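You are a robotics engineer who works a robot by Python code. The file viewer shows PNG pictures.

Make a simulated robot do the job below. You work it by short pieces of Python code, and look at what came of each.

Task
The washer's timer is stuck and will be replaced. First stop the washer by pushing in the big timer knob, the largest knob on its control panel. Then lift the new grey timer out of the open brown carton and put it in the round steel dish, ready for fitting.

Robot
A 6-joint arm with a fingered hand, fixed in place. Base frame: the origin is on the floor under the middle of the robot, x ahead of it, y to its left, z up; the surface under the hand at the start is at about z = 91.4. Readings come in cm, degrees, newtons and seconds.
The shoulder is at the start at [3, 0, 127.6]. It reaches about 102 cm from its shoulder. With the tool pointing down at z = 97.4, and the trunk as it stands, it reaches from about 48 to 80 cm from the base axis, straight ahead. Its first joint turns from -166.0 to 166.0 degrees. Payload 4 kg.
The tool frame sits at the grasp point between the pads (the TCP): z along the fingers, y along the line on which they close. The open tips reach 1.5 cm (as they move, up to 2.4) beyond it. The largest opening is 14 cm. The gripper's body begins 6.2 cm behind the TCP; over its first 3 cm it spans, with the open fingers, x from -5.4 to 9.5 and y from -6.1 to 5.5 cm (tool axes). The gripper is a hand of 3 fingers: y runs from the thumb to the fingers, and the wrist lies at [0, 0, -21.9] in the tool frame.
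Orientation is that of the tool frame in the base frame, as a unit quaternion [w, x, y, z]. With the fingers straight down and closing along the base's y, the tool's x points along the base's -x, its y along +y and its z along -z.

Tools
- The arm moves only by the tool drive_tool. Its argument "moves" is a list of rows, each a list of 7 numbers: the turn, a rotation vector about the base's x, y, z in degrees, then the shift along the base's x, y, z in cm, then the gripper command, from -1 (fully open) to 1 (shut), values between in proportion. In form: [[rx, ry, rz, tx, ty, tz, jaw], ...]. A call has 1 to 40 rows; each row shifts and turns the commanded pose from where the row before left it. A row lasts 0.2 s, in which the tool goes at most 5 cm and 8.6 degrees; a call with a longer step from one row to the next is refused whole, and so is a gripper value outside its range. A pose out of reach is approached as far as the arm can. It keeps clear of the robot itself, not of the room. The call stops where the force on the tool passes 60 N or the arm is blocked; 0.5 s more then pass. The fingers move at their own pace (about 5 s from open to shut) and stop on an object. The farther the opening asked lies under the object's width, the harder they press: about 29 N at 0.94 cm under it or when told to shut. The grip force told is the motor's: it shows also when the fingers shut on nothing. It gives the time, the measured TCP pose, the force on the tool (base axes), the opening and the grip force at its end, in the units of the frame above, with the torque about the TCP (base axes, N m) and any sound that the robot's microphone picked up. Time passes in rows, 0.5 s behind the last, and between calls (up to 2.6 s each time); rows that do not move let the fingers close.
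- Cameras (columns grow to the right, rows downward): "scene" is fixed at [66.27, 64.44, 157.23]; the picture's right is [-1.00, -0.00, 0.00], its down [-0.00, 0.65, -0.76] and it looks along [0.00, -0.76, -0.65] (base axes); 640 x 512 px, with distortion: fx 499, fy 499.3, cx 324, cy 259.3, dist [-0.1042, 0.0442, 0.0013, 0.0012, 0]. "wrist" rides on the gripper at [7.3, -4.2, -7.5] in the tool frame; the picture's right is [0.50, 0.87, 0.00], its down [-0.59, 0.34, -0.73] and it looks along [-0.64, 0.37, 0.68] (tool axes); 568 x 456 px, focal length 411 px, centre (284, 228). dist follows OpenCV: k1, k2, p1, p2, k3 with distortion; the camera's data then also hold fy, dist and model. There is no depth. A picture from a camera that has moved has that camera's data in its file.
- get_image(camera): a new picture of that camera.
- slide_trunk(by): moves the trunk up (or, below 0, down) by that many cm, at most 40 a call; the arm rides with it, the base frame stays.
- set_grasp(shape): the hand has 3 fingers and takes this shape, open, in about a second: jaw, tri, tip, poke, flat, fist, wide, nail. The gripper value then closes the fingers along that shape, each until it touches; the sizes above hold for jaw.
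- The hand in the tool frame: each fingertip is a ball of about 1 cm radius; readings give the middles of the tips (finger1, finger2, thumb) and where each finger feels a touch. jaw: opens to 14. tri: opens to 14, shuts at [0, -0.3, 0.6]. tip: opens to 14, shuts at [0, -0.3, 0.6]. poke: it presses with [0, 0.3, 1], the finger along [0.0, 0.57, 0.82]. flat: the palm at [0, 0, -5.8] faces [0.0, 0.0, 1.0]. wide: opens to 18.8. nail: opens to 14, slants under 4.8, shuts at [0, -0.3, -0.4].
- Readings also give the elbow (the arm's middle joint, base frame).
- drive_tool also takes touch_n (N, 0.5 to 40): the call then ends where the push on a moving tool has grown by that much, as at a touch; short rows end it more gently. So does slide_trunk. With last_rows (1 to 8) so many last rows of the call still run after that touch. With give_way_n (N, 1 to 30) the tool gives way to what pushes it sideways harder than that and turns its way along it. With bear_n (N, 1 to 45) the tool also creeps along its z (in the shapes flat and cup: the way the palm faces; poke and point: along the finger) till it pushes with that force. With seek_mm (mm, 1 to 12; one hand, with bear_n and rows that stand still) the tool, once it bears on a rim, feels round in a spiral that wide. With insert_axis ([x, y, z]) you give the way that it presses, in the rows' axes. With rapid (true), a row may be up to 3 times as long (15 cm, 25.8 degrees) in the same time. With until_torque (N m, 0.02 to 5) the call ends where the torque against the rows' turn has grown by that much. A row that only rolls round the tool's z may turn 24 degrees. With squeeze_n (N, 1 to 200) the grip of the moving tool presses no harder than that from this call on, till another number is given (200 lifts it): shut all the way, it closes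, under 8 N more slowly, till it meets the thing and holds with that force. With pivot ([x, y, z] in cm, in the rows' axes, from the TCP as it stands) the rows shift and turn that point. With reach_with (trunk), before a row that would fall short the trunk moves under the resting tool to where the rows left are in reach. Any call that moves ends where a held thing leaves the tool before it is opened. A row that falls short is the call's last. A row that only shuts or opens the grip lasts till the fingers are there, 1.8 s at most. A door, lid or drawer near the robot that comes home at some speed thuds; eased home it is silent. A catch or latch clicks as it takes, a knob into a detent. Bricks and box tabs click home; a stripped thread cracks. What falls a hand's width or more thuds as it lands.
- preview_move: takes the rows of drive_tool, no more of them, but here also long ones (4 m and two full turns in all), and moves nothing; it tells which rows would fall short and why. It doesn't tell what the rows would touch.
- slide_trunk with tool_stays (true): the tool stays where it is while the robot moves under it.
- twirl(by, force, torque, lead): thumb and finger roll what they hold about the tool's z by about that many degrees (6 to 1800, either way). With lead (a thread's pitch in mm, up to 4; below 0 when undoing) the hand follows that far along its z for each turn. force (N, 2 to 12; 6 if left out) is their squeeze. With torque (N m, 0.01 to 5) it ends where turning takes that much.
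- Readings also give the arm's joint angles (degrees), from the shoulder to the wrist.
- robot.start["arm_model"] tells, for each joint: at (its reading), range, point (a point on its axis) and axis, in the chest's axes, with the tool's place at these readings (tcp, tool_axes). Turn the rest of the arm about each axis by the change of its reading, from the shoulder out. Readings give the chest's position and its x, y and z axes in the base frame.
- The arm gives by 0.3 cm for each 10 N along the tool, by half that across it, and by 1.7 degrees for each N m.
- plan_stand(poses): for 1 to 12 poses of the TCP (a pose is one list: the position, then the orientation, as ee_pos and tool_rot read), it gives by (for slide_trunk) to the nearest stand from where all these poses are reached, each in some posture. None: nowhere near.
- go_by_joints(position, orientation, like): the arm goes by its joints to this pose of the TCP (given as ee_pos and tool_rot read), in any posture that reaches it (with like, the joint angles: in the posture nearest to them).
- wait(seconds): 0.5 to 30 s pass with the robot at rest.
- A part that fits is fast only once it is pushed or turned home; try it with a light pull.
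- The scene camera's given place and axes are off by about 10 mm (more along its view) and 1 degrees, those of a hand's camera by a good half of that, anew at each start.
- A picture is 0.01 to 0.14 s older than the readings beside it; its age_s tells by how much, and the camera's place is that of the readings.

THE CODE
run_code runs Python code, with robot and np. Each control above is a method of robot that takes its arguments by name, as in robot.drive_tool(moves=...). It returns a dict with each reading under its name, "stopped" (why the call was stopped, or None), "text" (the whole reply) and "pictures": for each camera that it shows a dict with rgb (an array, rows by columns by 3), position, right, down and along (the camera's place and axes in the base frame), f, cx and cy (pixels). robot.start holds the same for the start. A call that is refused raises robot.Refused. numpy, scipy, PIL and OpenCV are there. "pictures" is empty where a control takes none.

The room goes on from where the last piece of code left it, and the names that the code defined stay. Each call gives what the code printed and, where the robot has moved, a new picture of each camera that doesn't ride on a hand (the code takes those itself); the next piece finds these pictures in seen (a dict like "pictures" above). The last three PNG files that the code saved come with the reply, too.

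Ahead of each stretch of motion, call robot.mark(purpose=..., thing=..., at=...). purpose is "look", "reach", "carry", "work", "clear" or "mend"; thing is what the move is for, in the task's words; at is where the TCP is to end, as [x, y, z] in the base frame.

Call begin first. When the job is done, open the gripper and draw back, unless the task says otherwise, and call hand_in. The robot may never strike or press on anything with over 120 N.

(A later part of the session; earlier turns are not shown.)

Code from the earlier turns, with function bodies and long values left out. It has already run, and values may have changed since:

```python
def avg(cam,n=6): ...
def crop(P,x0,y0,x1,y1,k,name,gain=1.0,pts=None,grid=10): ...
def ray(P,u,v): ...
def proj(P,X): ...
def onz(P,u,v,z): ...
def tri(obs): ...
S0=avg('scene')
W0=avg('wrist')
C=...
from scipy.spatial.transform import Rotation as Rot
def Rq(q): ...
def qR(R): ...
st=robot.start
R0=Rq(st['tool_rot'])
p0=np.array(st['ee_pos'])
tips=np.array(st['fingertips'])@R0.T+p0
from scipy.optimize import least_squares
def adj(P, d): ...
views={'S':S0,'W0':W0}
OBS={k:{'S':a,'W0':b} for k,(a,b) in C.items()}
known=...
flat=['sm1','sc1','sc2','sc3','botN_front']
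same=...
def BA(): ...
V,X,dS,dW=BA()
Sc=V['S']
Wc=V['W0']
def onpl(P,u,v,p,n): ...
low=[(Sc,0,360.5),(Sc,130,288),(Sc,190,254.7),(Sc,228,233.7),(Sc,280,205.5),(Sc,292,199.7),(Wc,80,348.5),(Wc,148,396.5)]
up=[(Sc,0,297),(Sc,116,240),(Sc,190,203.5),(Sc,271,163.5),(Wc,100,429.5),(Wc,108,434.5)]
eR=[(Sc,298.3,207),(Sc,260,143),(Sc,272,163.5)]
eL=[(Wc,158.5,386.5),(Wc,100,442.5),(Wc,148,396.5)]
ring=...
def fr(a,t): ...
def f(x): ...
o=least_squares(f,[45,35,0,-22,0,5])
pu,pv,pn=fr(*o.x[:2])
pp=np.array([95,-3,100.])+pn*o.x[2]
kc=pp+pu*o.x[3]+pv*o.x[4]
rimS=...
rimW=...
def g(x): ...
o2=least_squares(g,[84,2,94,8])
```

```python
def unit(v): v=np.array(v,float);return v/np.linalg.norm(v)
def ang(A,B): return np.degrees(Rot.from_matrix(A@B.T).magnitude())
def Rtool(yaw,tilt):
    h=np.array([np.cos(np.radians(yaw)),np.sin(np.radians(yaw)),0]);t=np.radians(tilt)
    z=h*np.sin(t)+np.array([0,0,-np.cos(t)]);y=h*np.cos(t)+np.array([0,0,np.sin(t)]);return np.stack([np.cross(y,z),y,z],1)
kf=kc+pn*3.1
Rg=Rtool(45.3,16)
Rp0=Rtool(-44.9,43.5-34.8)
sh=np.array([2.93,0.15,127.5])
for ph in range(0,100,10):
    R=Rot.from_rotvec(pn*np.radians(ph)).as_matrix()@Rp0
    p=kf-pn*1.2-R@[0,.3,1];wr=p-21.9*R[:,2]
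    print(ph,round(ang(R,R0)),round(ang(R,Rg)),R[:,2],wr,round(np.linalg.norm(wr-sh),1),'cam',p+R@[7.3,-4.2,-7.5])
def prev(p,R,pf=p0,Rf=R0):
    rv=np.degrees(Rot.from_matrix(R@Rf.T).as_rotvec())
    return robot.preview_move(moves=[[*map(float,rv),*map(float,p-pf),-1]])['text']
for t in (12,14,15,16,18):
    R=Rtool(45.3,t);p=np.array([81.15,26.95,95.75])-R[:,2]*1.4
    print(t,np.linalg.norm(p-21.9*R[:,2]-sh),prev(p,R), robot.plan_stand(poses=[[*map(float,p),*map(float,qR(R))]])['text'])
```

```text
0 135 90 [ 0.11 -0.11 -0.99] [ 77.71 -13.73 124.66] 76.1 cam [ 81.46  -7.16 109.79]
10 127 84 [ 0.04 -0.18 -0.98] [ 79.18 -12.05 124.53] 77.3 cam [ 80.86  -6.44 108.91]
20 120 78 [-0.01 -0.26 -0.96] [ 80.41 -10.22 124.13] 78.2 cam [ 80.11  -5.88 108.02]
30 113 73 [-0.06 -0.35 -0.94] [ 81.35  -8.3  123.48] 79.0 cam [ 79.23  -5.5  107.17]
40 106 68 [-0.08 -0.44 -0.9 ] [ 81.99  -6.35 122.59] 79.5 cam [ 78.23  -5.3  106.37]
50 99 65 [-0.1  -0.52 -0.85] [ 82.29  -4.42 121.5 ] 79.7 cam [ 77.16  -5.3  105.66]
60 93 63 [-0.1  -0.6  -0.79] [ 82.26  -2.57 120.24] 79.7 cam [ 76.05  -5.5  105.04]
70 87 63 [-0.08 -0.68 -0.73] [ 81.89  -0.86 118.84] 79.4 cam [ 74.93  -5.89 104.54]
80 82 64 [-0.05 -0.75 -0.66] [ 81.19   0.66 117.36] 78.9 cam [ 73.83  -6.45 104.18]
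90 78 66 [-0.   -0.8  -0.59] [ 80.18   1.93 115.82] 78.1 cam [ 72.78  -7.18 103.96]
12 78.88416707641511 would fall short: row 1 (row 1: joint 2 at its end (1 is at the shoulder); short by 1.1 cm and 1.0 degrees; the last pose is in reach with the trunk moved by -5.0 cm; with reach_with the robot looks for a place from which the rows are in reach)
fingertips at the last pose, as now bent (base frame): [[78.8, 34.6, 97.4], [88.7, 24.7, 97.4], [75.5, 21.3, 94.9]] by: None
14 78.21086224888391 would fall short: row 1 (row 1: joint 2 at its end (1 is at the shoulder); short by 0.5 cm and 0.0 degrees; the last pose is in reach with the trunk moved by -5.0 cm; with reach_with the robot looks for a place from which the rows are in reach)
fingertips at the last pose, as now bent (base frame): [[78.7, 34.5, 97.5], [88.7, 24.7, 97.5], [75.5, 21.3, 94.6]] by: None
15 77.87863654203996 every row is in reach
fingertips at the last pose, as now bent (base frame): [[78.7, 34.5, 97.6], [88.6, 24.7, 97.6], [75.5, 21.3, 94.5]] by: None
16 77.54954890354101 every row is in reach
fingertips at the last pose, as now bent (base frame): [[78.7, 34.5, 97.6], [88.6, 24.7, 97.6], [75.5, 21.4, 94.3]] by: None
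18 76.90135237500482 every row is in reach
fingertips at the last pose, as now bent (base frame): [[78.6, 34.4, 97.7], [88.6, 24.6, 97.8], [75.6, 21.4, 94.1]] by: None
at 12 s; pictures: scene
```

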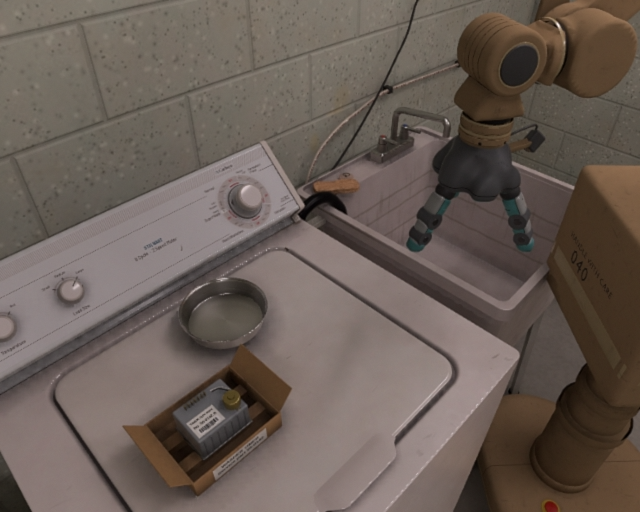

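```python
Rp=Rtool(-35,12)
pk=kf-Rp@[0,.3,1]
robot.mark(purpose='reach',thing='big timer knob',at=[float(v) for v in pk])
r=robot.set_grasp(shape='poke');print(r['text'])
T=np.array(r['fingertips'])@Rp.T+pk
print('tips above panel at touch',(T-pp)@pn, T)
print(prev(pk+pn*6,Rp));print(prev(pk-pn*2,Rp))
W=robot.get_image(camera='wrist')['pictures']['wrist'];crop(W,0,0,568,456,2,'a.png',1.4,grid=40)
S=robot.get_image(camera='scene')['pictures']['scene'];crop(S,395,120,555,265,6,'b.png',1.8,pts=proj(adj(S,dS),np.array(r['fingertips'])@Rq(r['tool_rot']).T+r['ee_pos']))
```

```text
t: 14.4
ee_pos: [47.32, 11.54, 117.34]
tool_rot: [0.0, 0.001, 1.0, 0.001]
force: [0.0, 1.0, 0.0]
torque: [0.0, -0.01, 0.0]
gripper_width: 0.0
gripper_force: 0.1
shape: poke
fingertips: [[2.8, 1.61, -1.48], [-2.74, 1.67, -1.48], [0.03, -0.33, 0.02]]
joint angles: [-14.7, 17.9, 0.0, 133.1, 0.0, 90.0, -75.2]
elbow: [13.8, 2.78, 162.23]
trunk travel left (down, up): [-27.5, 31.5]
chest position: [-0.04, 0.16, 127.46]
chest axes: [[1.0, 0.0, -0.0002], [0.0, 1.0, -0.0001], [0.0002, 0.0001, 1.0]]
tips above panel at touch [4.87 4.18 4.26] [[ 82.02 -13.94 105.64]
 [ 78.89 -18.51 105.65]
 [ 79.13 -15.3  103.77]]
every row is in reach
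fingertips at the last pose, as now bent (base frame): [[79.2, -10.9, 110.1], [75.8, -15.8, 110.1], [76.2, -12.4, 108.1]]
every row is in reach
fingertips at the last pose, as now bent (base frame): [[83.1, -14.7, 104.4], [79.6, -19.7, 104.4], [80.1, -16.3, 102.3]]
at 16 s; pictures: scene, a.png, b.png
```

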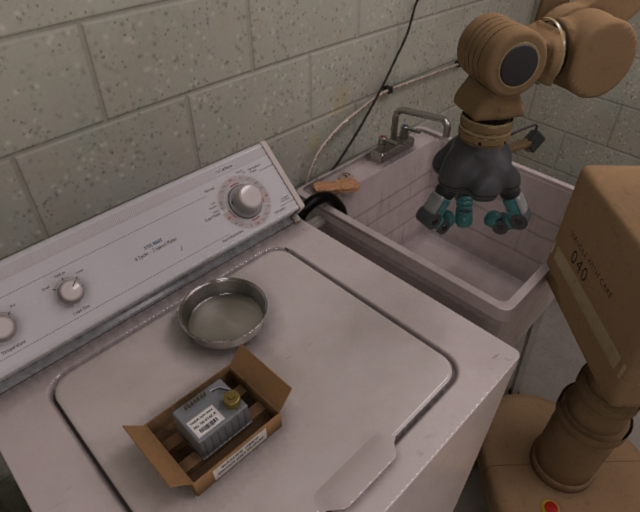

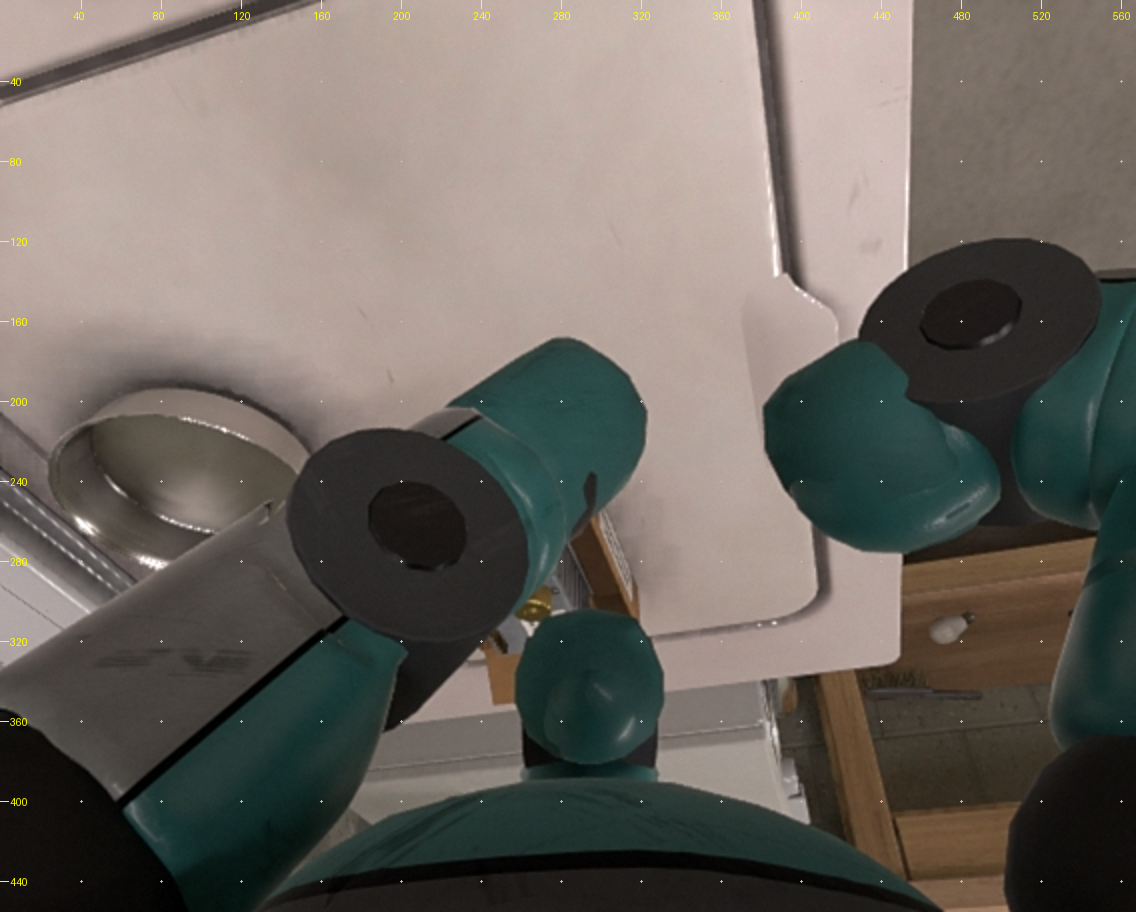

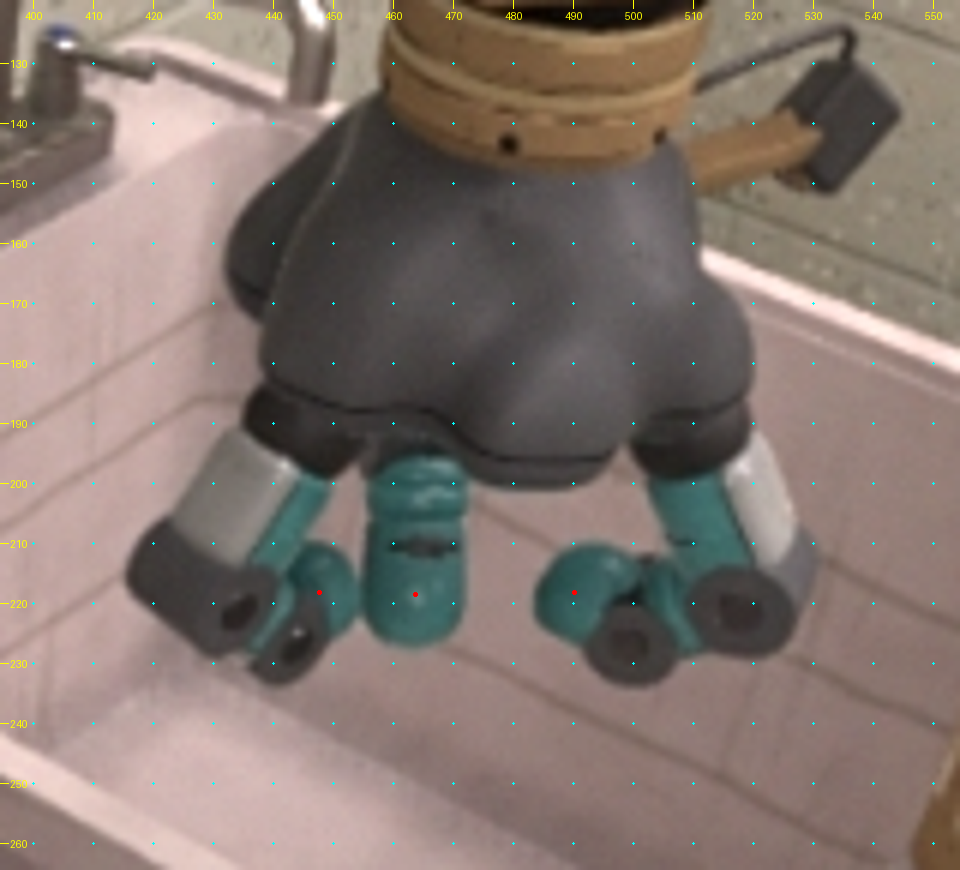

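```python
cur={'p':np.array(r['ee_pos']),'R':Rq(r['tool_rot'])}
def upd(r): cur['p']=np.array(r['ee_pos']);cur['R']=Rq(r['tool_rot']);cur['r']=r
def prof(n):
    t=(np.arange(n)+.5)/n; v=np.minimum(1,np.minimum(t,1-t)/0.25); v=np.sin(v*np.pi/2); return v/v.sum()
def rows_to(p,R,j0,j1=None,vmax=3.5,wmax=8.0):
    j1=j0 if j1 is None else j1
    rv=np.degrees(Rot.from_matrix(R@cur['R'].T).as_rotvec());d=np.array(p)-cur['p']
    n=2
    while prof(n).max()*np.linalg.norm(d)>vmax or prof(n).max()*np.linalg.norm(rv)>wmax:n+=1
    w=prof(n);s=np.cumsum(w)
    return [[*map(float,rv*a),*map(float,d*a),float(np.clip(j0+(j1-j0)*b,-1,1))] for a,b in zip(w,s)]
Rp=Rtool(-40,28)
tipT=np.array([0.03,-0.33,0.02])
pk=kf+pn*1.1-Rp@tipT
rows=rows_to(pk+pn*5,Rp,-1);print(len(rows),robot.preview_move(moves=rows)['text'])
robot.mark(purpose='reach',thing='big timer knob',at=[float(v) for v in pk+pn*5])
r=robot.drive_tool(moves=rows);upd(r);print(r['text'])
W1=avg('wrist',3);S1=avg('scene',3)
th=np.linspace(0,2*np.pi,24,endpoint=False)
circ=lambda c,rad,a=None,b=None:c+rad*(np.outer(np.cos(th),pu if a is None else a)+np.outer(np.sin(th),pv if b is None else b))
crop(W1,0,0,568,456,2,'a.png',1.3,grid=20,pts=proj(adj(W1,dW),np.r_[[kf],circ(kf,2.2),circ(kc,5.55)]))
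tp=np.array(r['fingertips'])@cur['R'].T+cur['p']
crop(S1,190,110,350,260,6,'b.png',1.4,pts=proj(Sc,tp))
```

```text
21 every row is in reach
fingertips at the last pose, as now bent (base frame): [[79.5, -11.2, 110.0], [75.6, -15.8, 110.0], [76.8, -12.9, 107.3]]
t: 23.1
ee_pos: [76.93, -12.81, 107.62]
tool_rot: [0.219, 0.88, 0.409, 0.101]
force: [0.0, -0.2, 0.7]
torque: [-0.02, -0.05, 0.03]
gripper_width: 0.0
gripper_force: 0.0
shape: poke
fingertips: [[2.99, 1.87, -1.82], [-3.08, 1.8, -1.81], [0.03, -0.33, 0.02]]
joint angles: [5.4, 56.2, 0.0, 128.7, -16.9, 67.5, 38.0]
elbow: [33.12, -2.85, 148.07]
joints allow a turn about the tool's z of: [130.0, -210.0]
trunk travel left (down, up): [-27.5, 31.5]
chest position: [-0.03, 0.16, 127.46]
chest axes: [[1.0, 0.0, -0.0003], [0.0, 1.0, -0.0001], [0.0003, 0.0001, 1.0]]
at 25 s; pictures: scene, a.png, b.png
```

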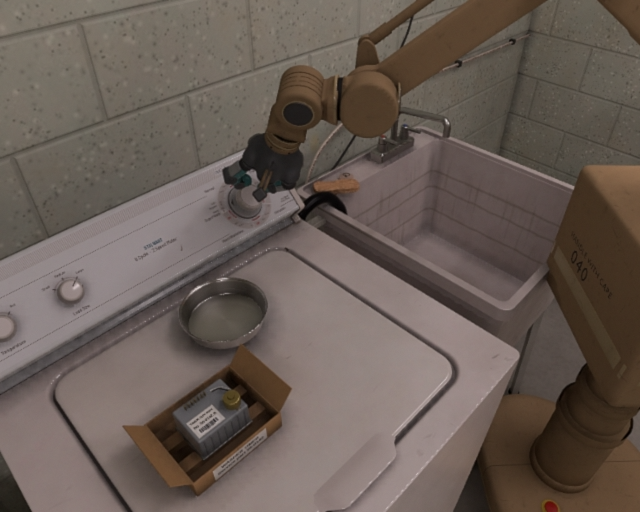

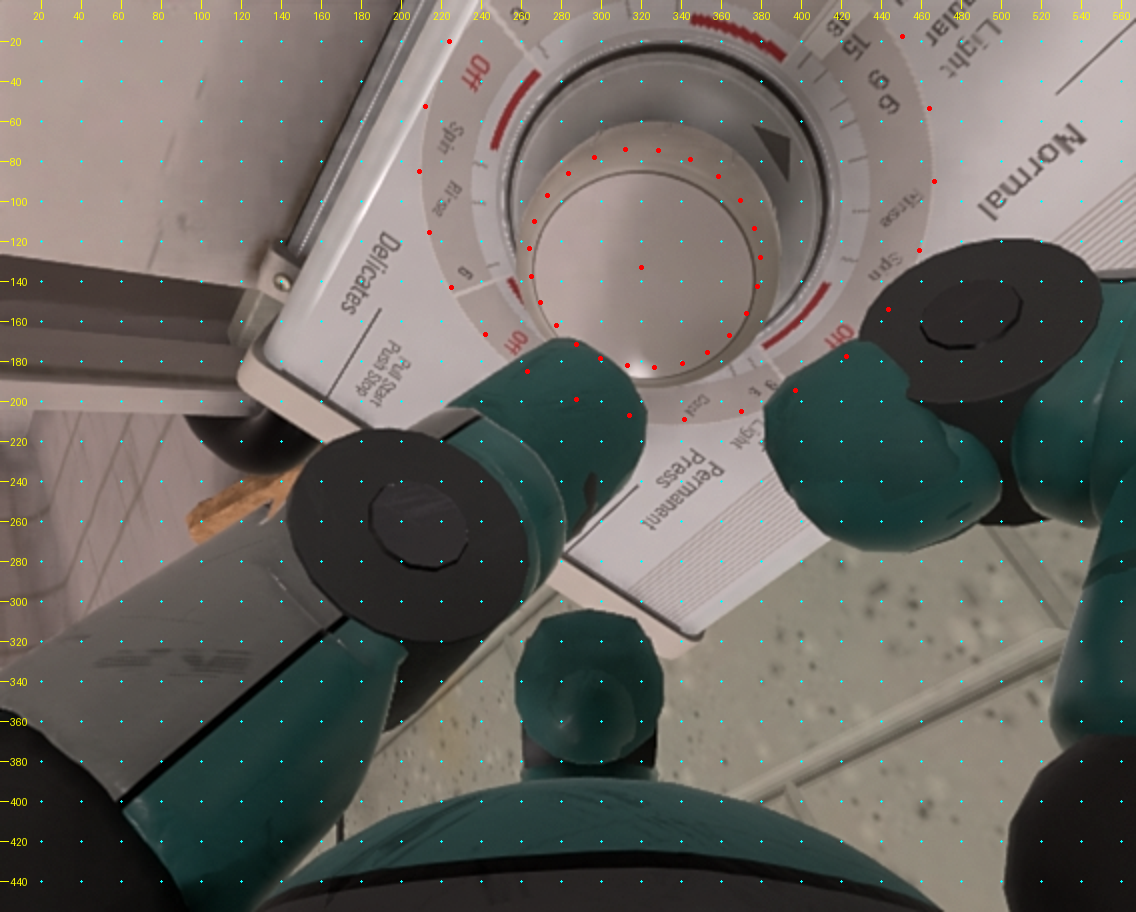

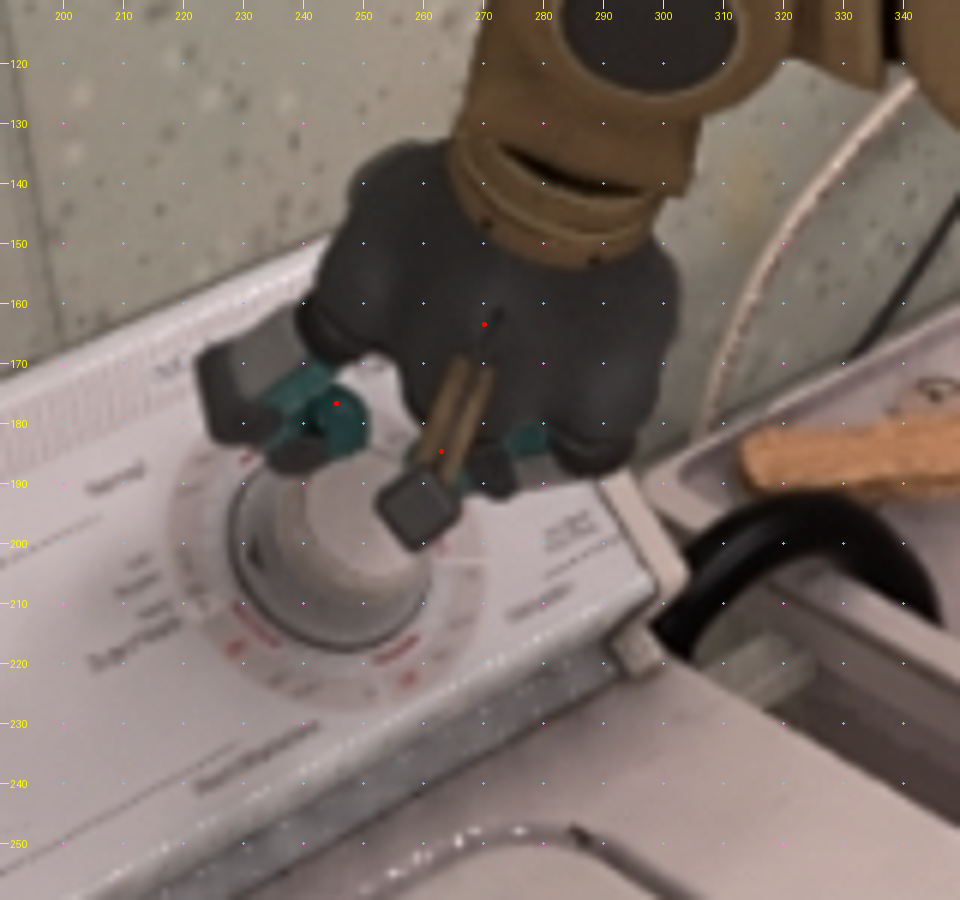

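```python
kf2,res=tri([(Sc,250.7,195.3),(adj(W1,dW),320,140.5)]);print(kf2,res,(kf2-kc)@np.stack([pu,pv,pn],1))
pk=kf2+pn*1.1-Rp@tipT
robot.mark(purpose='reach',thing='big timer knob',at=[float(v) for v in pk])
d=pk+pn*0.7-cur['p']
rows=[[0,0,0,*map(float,d/8),-1]]*8+[[0,0,0,*map(float,-pn*0.12),-1]]*12
r=robot.drive_tool(moves=rows,touch_n=3);upd(r);print(r['text'])
def tipk(r): return (np.array(r['fingertips'])@Rq(r['tool_rot']).T+r['ee_pos']-kc)@np.stack([pu,pv,pn],1)
print(tipk(r))
W2=robot.get_image(camera='wrist')['pictures']['wrist'];crop(W2,0,0,568,456,2,'a.png',1.3,grid=20)
```

```text
[ 79.92 -16.8  102.47] [array([-0. , -0.4]), array([-0.8, -1.7])] [-0.61  0.26  2.21]
t: 28.5
ee_pos: [79.01, -15.8, 104.3]
tool_rot: [0.219, 0.88, 0.41, 0.101]
force: [-0.7, 0.5, 0.7]
torque: [0.05, 0.02, -0.03]
gripper_width: 0.0
gripper_force: 0.1
shape: poke
fingertips: [[2.99, 1.87, -1.82], [-3.08, 1.8, -1.81], [0.03, -0.33, 0.02]]
touch: [-, -, [-0.64, -0.32, 1.32]]
joint angles: [7.7, 62.5, 0.0, 127.9, -16.0, 66.8, 35.6]
elbow: [34.99, -4.12, 144.53]
joints allow a turn about the tool's z of: [130.0, -200.0]
trunk travel left (down, up): [-27.5, 31.5]
chest position: [-0.04, 0.17, 127.46]
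chest axes: [[1.0, -0.0001, -0.0002], [0.0001, 1.0, -0.0002], [0.0002, 0.0002, 1.0]]
stopped in row 8: the force on the tool changed by as much as was asked; the commanded pose now lies on the row's line, as far along as the tool got
[[ 2.5   2.64  5.88]
 [-3.55  2.95  5.55]
 [-0.54  0.22  4.53]]
at 29 s; pictures: scene, a.png
```

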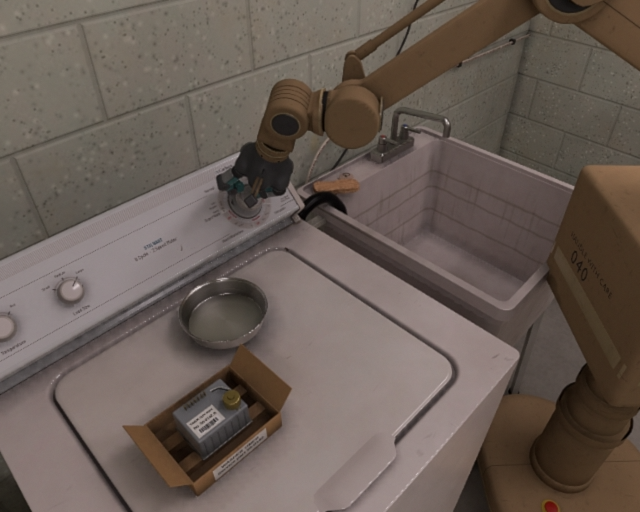

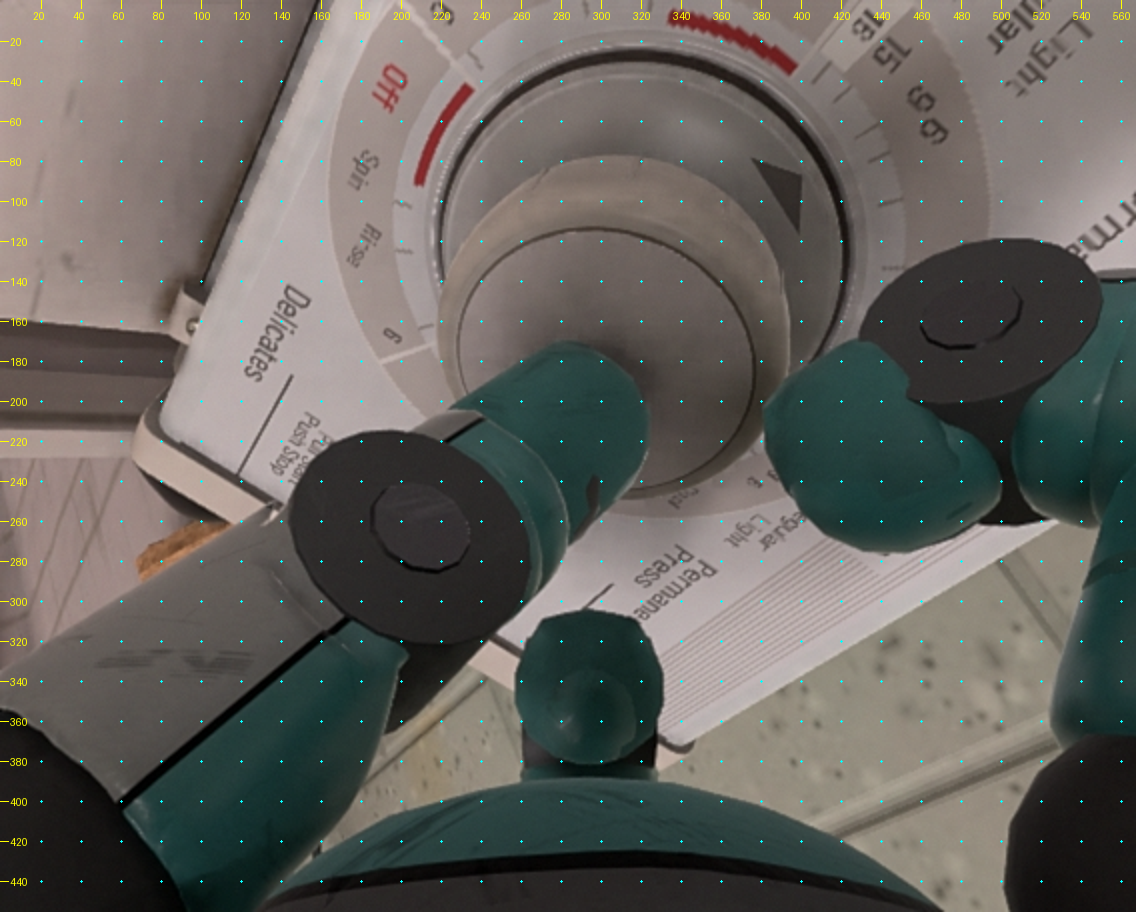

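```python
ptouch=cur['p'].copy()
robot.mark(purpose='work',thing='big timer knob',at=[float(v) for v in ptouch-pn*1.4])
r=robot.drive_tool(moves=[[0,0,0,*map(float,-pn*0.15),-1]]*14,touch_n=22);upd(r);print(r['text'])
print(tipk(r), np.array(r['force'])@pn)
W3=robot.get_image(camera='wrist')['pictures']['wrist'];crop(W3,0,0,568,456,2,'a.png',1.3,grid=20)
```

```text
t: 32.5
ee_pos: [79.31, -16.09, 103.94]
tool_rot: [0.218, 0.88, 0.41, 0.098]
force: [-4.1, 5.1, 7.4]
torque: [0.02, 0.11, -0.05]
gripper_width: 0.0
gripper_force: 0.0
shape: poke
fingertips: [[2.99, 1.87, -1.82], [-3.08, 1.8, -1.81], [0.03, -0.33, 0.02]]
touch: [-, -, [-0.6, -0.48, 1.24]]
joint angles: [7.8, 63.7, 0.0, 127.5, -15.9, 67.2, 35.5]
elbow: [35.17, -4.48, 143.9]
joints allow a turn about the tool's z of: [130.0, -200.0]
trunk travel left (down, up): [-27.5, 31.5]
chest position: [-0.09, 0.09, 127.48]
chest axes: [[1.0, -0.0005, 0.0008], [0.0005, 1.0, -0.0007], [-0.0008, 0.0007, 1.0]]
heard: click
stopped in row 13: the force on the tool changed by as much as was asked; the commanded pose now lies on the row's line, as far along as the tool got
[[ 2.52  2.69  5.31]
 [-3.53  3.02  5.  ]
 [-0.54  0.27  3.98]] 9.844747127022545
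at 33 s; pictures: scene, a.png
```

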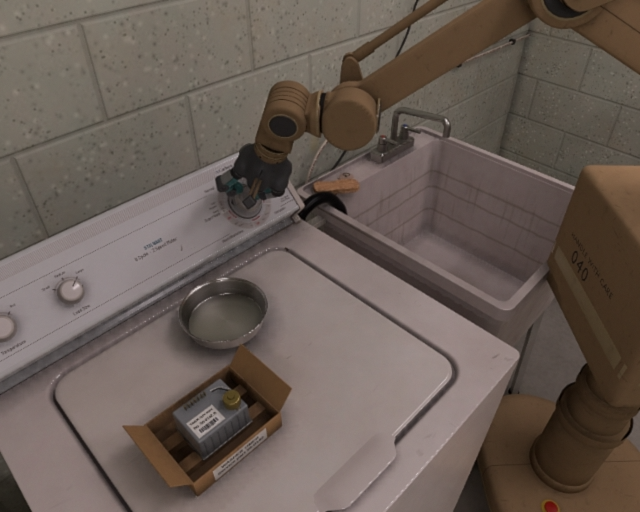

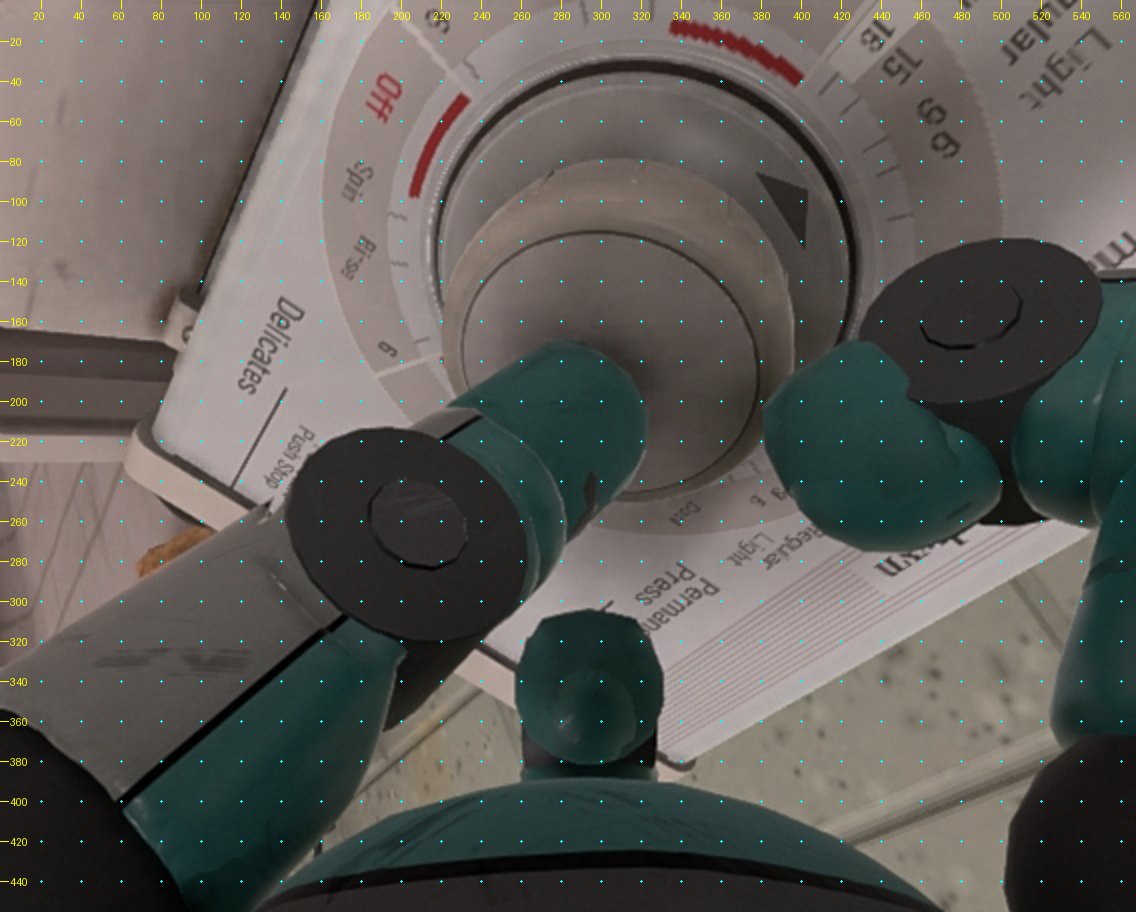

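```python
pb=cur['p']+pn*6
robot.mark(purpose='clear',thing='big timer knob',at=[float(v) for v in pb])
r=robot.drive_tool(moves=rows_to(pb,cur['R'],-1,vmax=2.2));upd(r);print(r['text'])
W4=avg('wrist',3)
crop(W4,190,0,480,230,4,'a.png',1.3,grid=10)
crop(W1,190,0,480,230,4,'b.png',1.3,grid=10)
```

```text
t: 33.6
ee_pos: [76.52, -13.44, 108.05]
tool_rot: [0.219, 0.88, 0.409, 0.101]
force: [0.0, 0.1, 0.3]
torque: [-0.01, 0.02, -0.01]
gripper_width: 0.0
gripper_force: 0.0
shape: poke
fingertips: [[2.99, 1.87, -1.82], [-3.08, 1.8, -1.81], [-0.06, -0.13, 0.12]]
joint angles: [5.9, 55.0, 0.0, 128.9, -16.7, 67.3, 37.7]
elbow: [32.65, -3.06, 148.52]
joints allow a turn about the tool's z of: [130.0, -210.0]
trunk travel left (down, up): [-27.5, 31.5]
chest position: [0.13, 0.04, 127.56]
chest axes: [[1.0, -0.0001, -0.0002], [0.0001, 1.0, -0.0001], [0.0002, 0.0001, 1.0]]
at 34 s; pictures: scene, a.png, b.png
```

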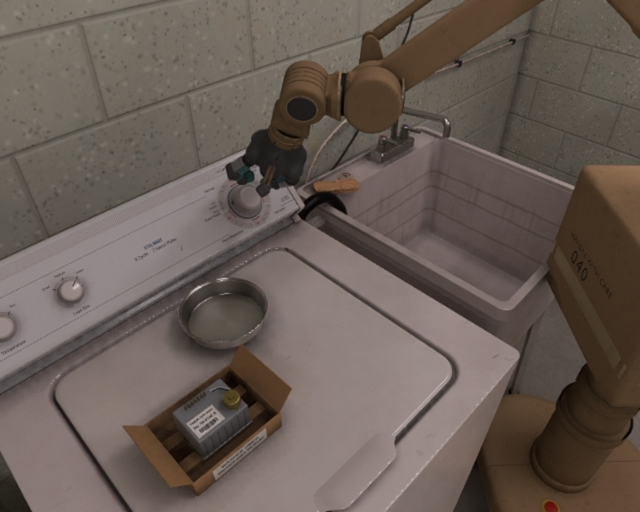

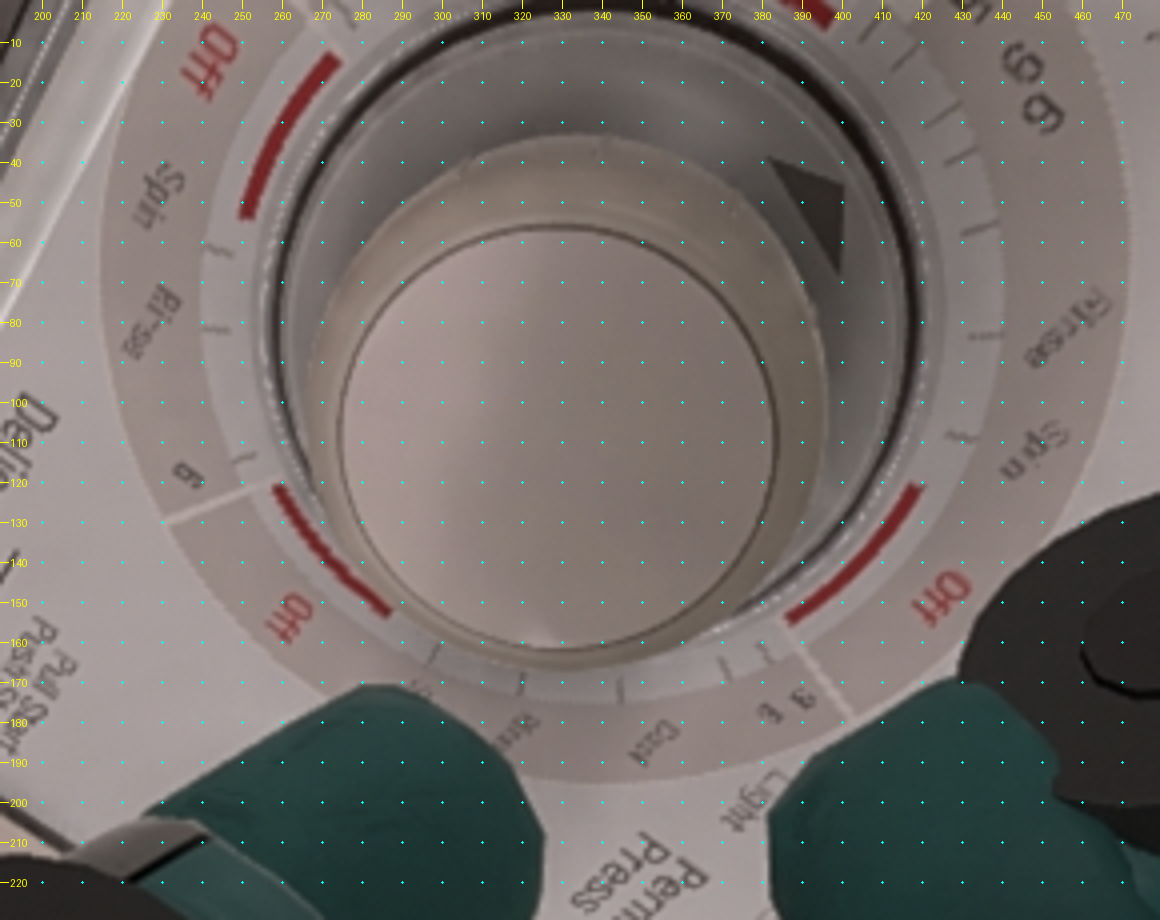

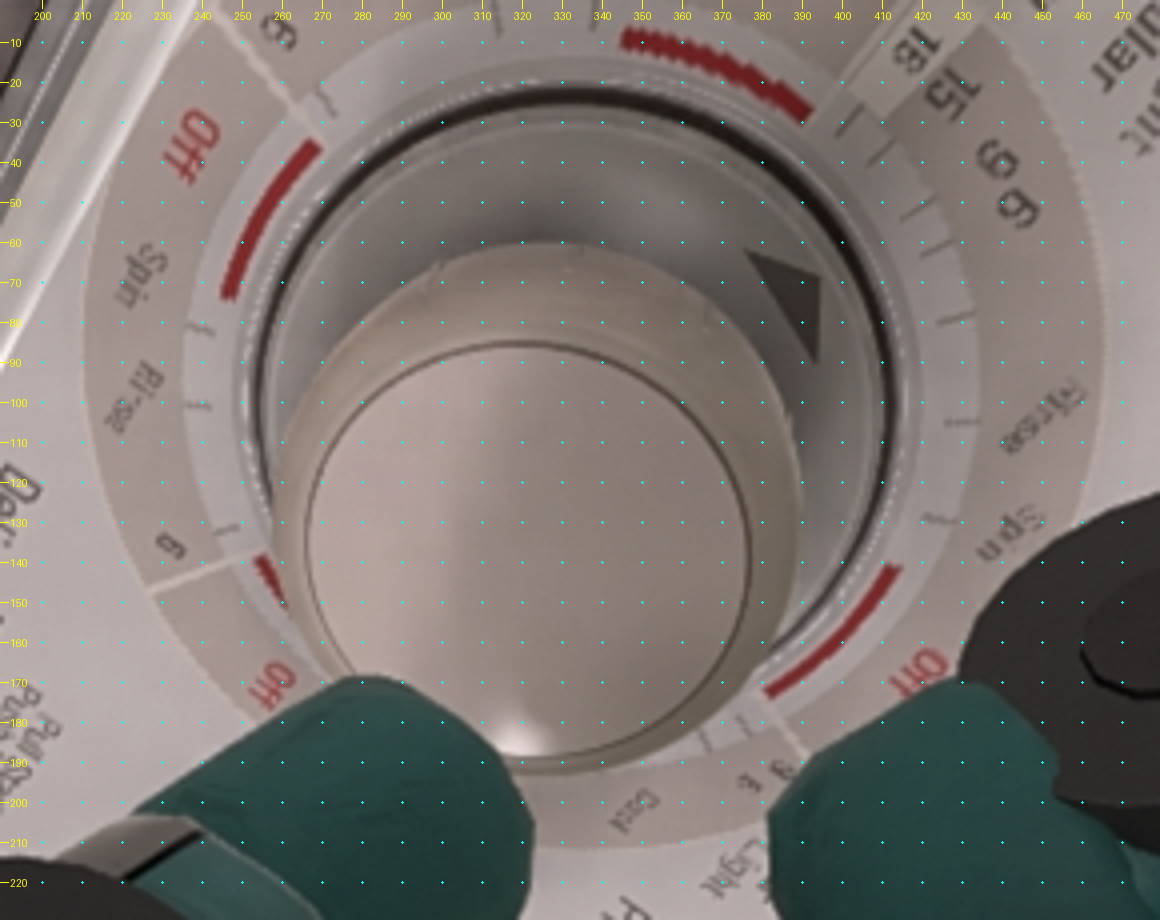

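```python
tc=(X['tN_front']+X['tF_back'])/2
a1=X['tF_back']-X['tN_back'];a2=X['tN_front']-X['tN_back'];print(tc,np.degrees(np.arctan2(a1[1],a1[0])),np.degrees(np.arctan2(a2[1],a2[0]))-90,np.linalg.norm(a1),np.linalg.norm(a2))
Rg=Rtool(45.3,16.5)
pg=np.array([81.15,26.95,95.75])-Rg[:,2]*1.4
robot.mark(purpose='reach',thing='new grey timer',at=[float(v) for v in pg])
r=robot.set_grasp(shape='jaw');upd(r);print(r['text'])
pre=pg-Rg[:,2]*7
rows=rows_to(pre,Rg,-1,-0.3)
print(len(rows),robot.preview_move(moves=rows+[[0,0,0,*map(float,Rg[:,2]),-.3]]*8)['text'])
print(prev(np.array([83,6.7,95.3]),Rg,cur['p'],cur['R']))
for t in (18,20,22):
    R=Rtool(45.3,t);p=np.array([81.15,26.95,95.75])-R[:,2]*1.4
    print(t,robot.plan_stand(poses=[[*map(float,p),*map(float,qR(R))]])['text'])
```

```text
[81.3  27.12 97.35] 45.43329033776942 45.242369801247065 7.994567608530259 6.221805196091065
t: 34.5
ee_pos: [76.57, -13.45, 108.01]
tool_rot: [0.219, 0.88, 0.409, 0.101]
force: [0.4, 0.4, 0.2]
torque: [0.0, 0.0, 0.02]
gripper_width: 13.96
gripper_force: 0.0
shape: jaw
fingertips: [[6.73, 3.83, 0.73], [-6.72, 3.93, 0.69], [0.03, -7.78, 0.66]]
joint angles: [5.9, 55.1, 0.0, 128.8, -16.7, 67.3, 37.7]
elbow: [32.73, -2.88, 148.34]
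trunk travel left (down, up): [-27.5, 31.5]
chest position: [0.15, 0.03, 127.56]
chest axes: [[1.0, 0.0, -0.0004], [0.0, 1.0, 0.0], [0.0004, 0.0, 1.0]]
14 would fall short: row 22 (row 22: joint 2 at its end (1 is at the shoulder); short by 0.6 cm and 0.0 degrees; the last pose is in reach with the trunk moved by -5.0 cm; with reach_with the robot looks for a place from which the rows are in reach)
fingertips at the last pose, as now bent (base frame): [[78.9, 34.6, 96.6], [88.6, 25.0, 96.6], [75.9, 21.8, 93.3]]
every row is in reach
fingertips at the last pose, as now bent (base frame): [[80.8, 14.4, 95.8], [90.5, 4.9, 95.8], [77.8, 1.6, 92.5]]
18 by: None
20 by: -10.0
22 by: -10.0
at 35 s; pictures: scene
```

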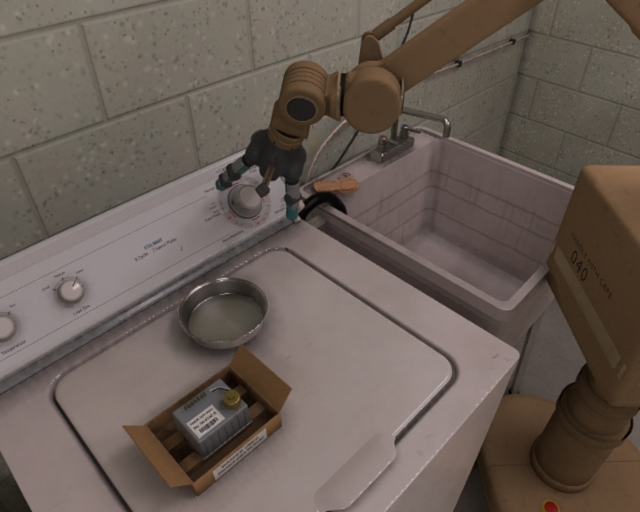

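```python
hi=pre+[0,0,8]
rows=rows_to(hi,Rg,-1,-0.3,vmax=3.2)
p=cur['p'].copy();R=cur['R'].copy();m=[]
for w in rows:
    R=Rot.from_rotvec(np.radians(w[:3])).as_matrix()@R;p=p+w[3:6];m.append(((np.array(st['fingertips'])@R.T+p-kc)@pn).min())
print(np.round(m,1));pv_=robot.preview_move(moves=rows)['text'];print(pv_)
assert min(m)>6 and 'every row' in pv_
robot.mark(purpose='reach',thing='new grey timer',at=[float(v) for v in pre])
r=robot.drive_tool(moves=rows);upd(r);print(r['text'])
W5=robot.get_image(camera='wrist')['pictures']['wrist']
assert r['stopped'] is None
r=robot.slide_trunk(by=-8);upd(r);print(r['text'])
W6=avg('wrist',3);S6=avg('scene',3)
pts=np.array([X[k] for k in X])
crop(W5,0,0,568,456,2,'a.png',1.6,grid=20,pts=proj(adj(W5,dW),pts))
crop(W6,0,0,568,456,2,'b.png',1.6,grid=20,pts=proj(adj(W6,dW),pts))
```

```text
[ 7.7  8.4  9.3 10.5 11.8 13.  14.4 15.8 17.3 18.9 20.5 22.2 23.8 24.8
 25.2]
every row is in reach
fingertips at the last pose, as now bent (base frame): [[77.3, 32.9, 112.3], [87.0, 23.4, 112.3], [74.3, 20.2, 109.0]]
t: 38.0
ee_pos: [79.25, 25.25, 111.8]
tool_rot: [0.054, 0.373, 0.917, 0.131]
force: [0.1, 0.0, -0.6]
torque: [-0.02, 0.01, -0.03]
gripper_width: 8.98
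gripper_force: 0.2
shape: jaw
fingertips: [[4.82, 2.76, 0.63], [-4.74, 2.79, 0.62], [0.05, -5.55, 0.48]]
joint angles: [-16.2, 65.0, 0.0, 107.5, 8.2, 75.9, -30.5]
elbow: [34.67, 9.1, 142.92]
joints allow a turn about the tool's z of: [200.0, -140.0]
trunk travel left (down, up): [-27.5, 31.5]
chest position: [0.14, 0.04, 127.56]
chest axes: [[1.0, 0.0, -0.0003], [0.0, 1.0, -0.0001], [0.0003, 0.0001, 1.0]]
t: 39.6
ee_pos: [79.43, 25.31, 103.81]
tool_rot: [0.054, 0.373, 0.917, 0.131]
force: [0.9, 0.0, 0.5]
torque: [0.02, -0.01, 0.0]
gripper_width: 9.05
gripper_force: 0.0
shape: jaw
fingertips: [[4.84, 2.78, 0.52], [-4.75, 2.72, 0.5], [0.05, -5.55, 0.48]]
joint angles: [-16.2, 65.1, 0.0, 107.5, 8.2, 75.8, -30.5]
elbow: [34.89, 9.02, 134.88]
trunk travel left (down, up): [-19.5, 39.5]
chest position: [0.08, 0.08, 119.79]
chest axes: [[1.0, 0.0, -0.0003], [0.0, 1.0, -0.0001], [0.0003, 0.0001, 1.0]]
at 40 s; pictures: scene, a.png, b.png
```

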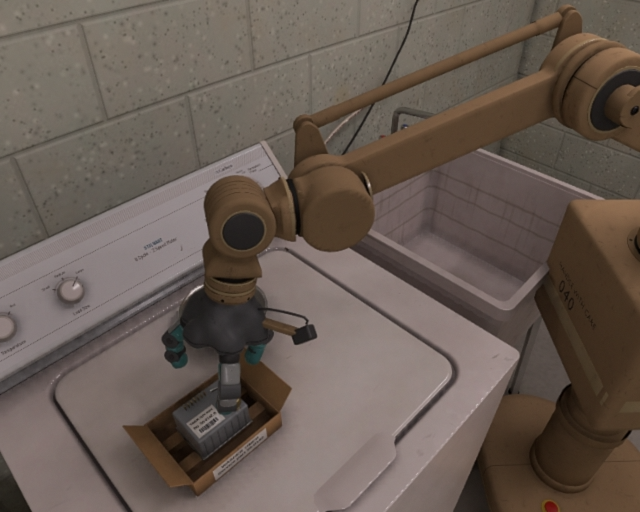

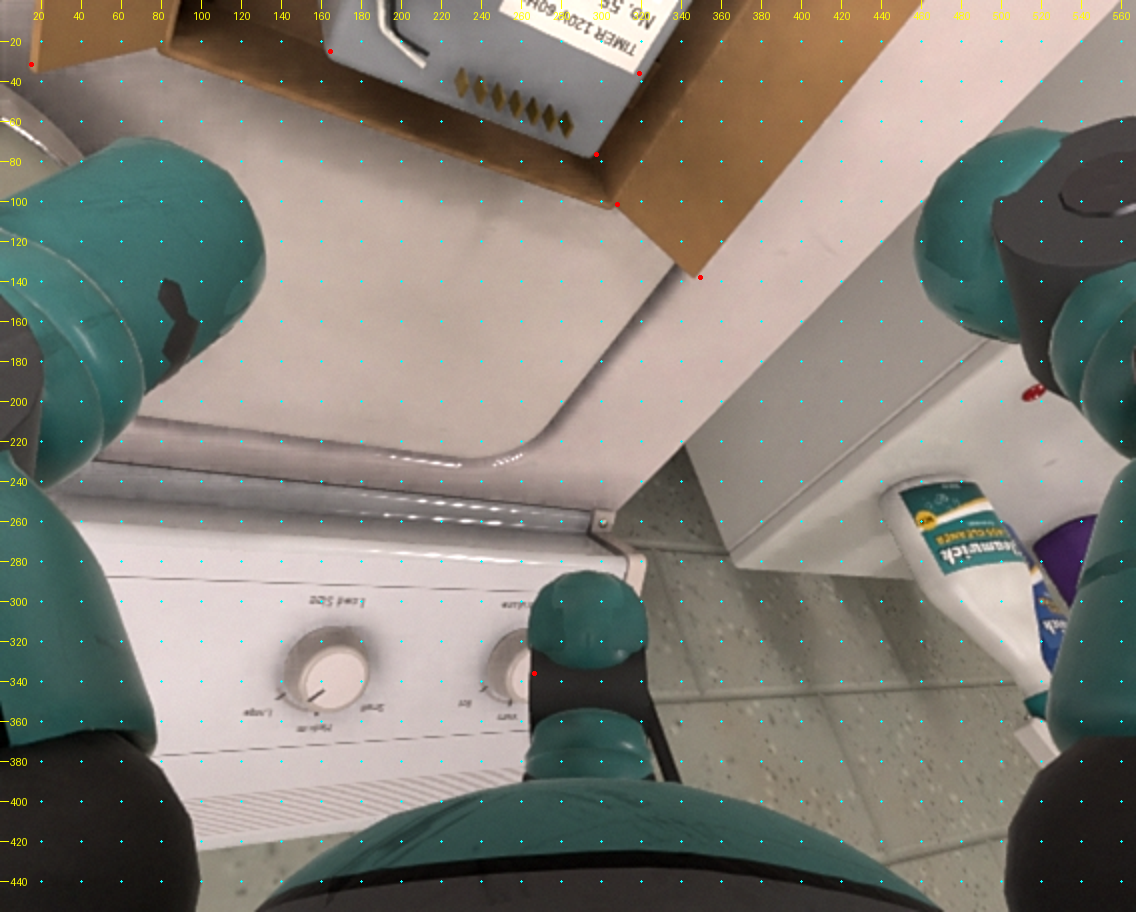

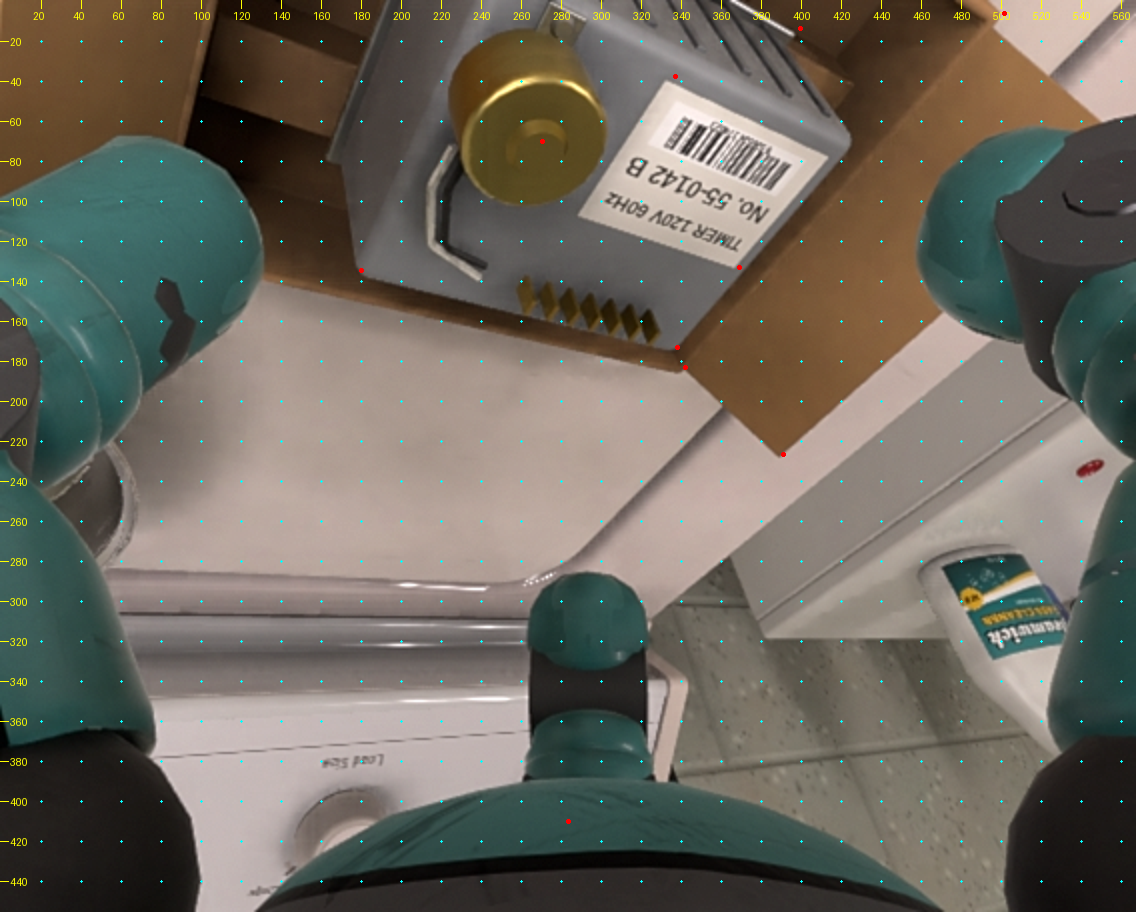

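```python
tp=np.array(r['fingertips'])@cur['R'].T+cur['p']
crop(S6,150,300,310,440,7,'a.png',1.8,pts=proj(Sc,tp))
crop(W6,70,0,300,200,5,'b.png',2.2,grid=10)
crop(W6,280,0,510,240,5,'c.png',2.0,grid=10)
print(tp,proj(adj(W6,dW),tp))
```

```text
[[ 77.93  30.7  104.08]
 [ 84.75  23.96 104.1 ]
 [ 75.77  21.63 101.79]] [[509.29 123.35]
 [293.38 313.65]
 [ 86.72 127.38]]
at 40 s; pictures: a.png, b.png, c.png
```

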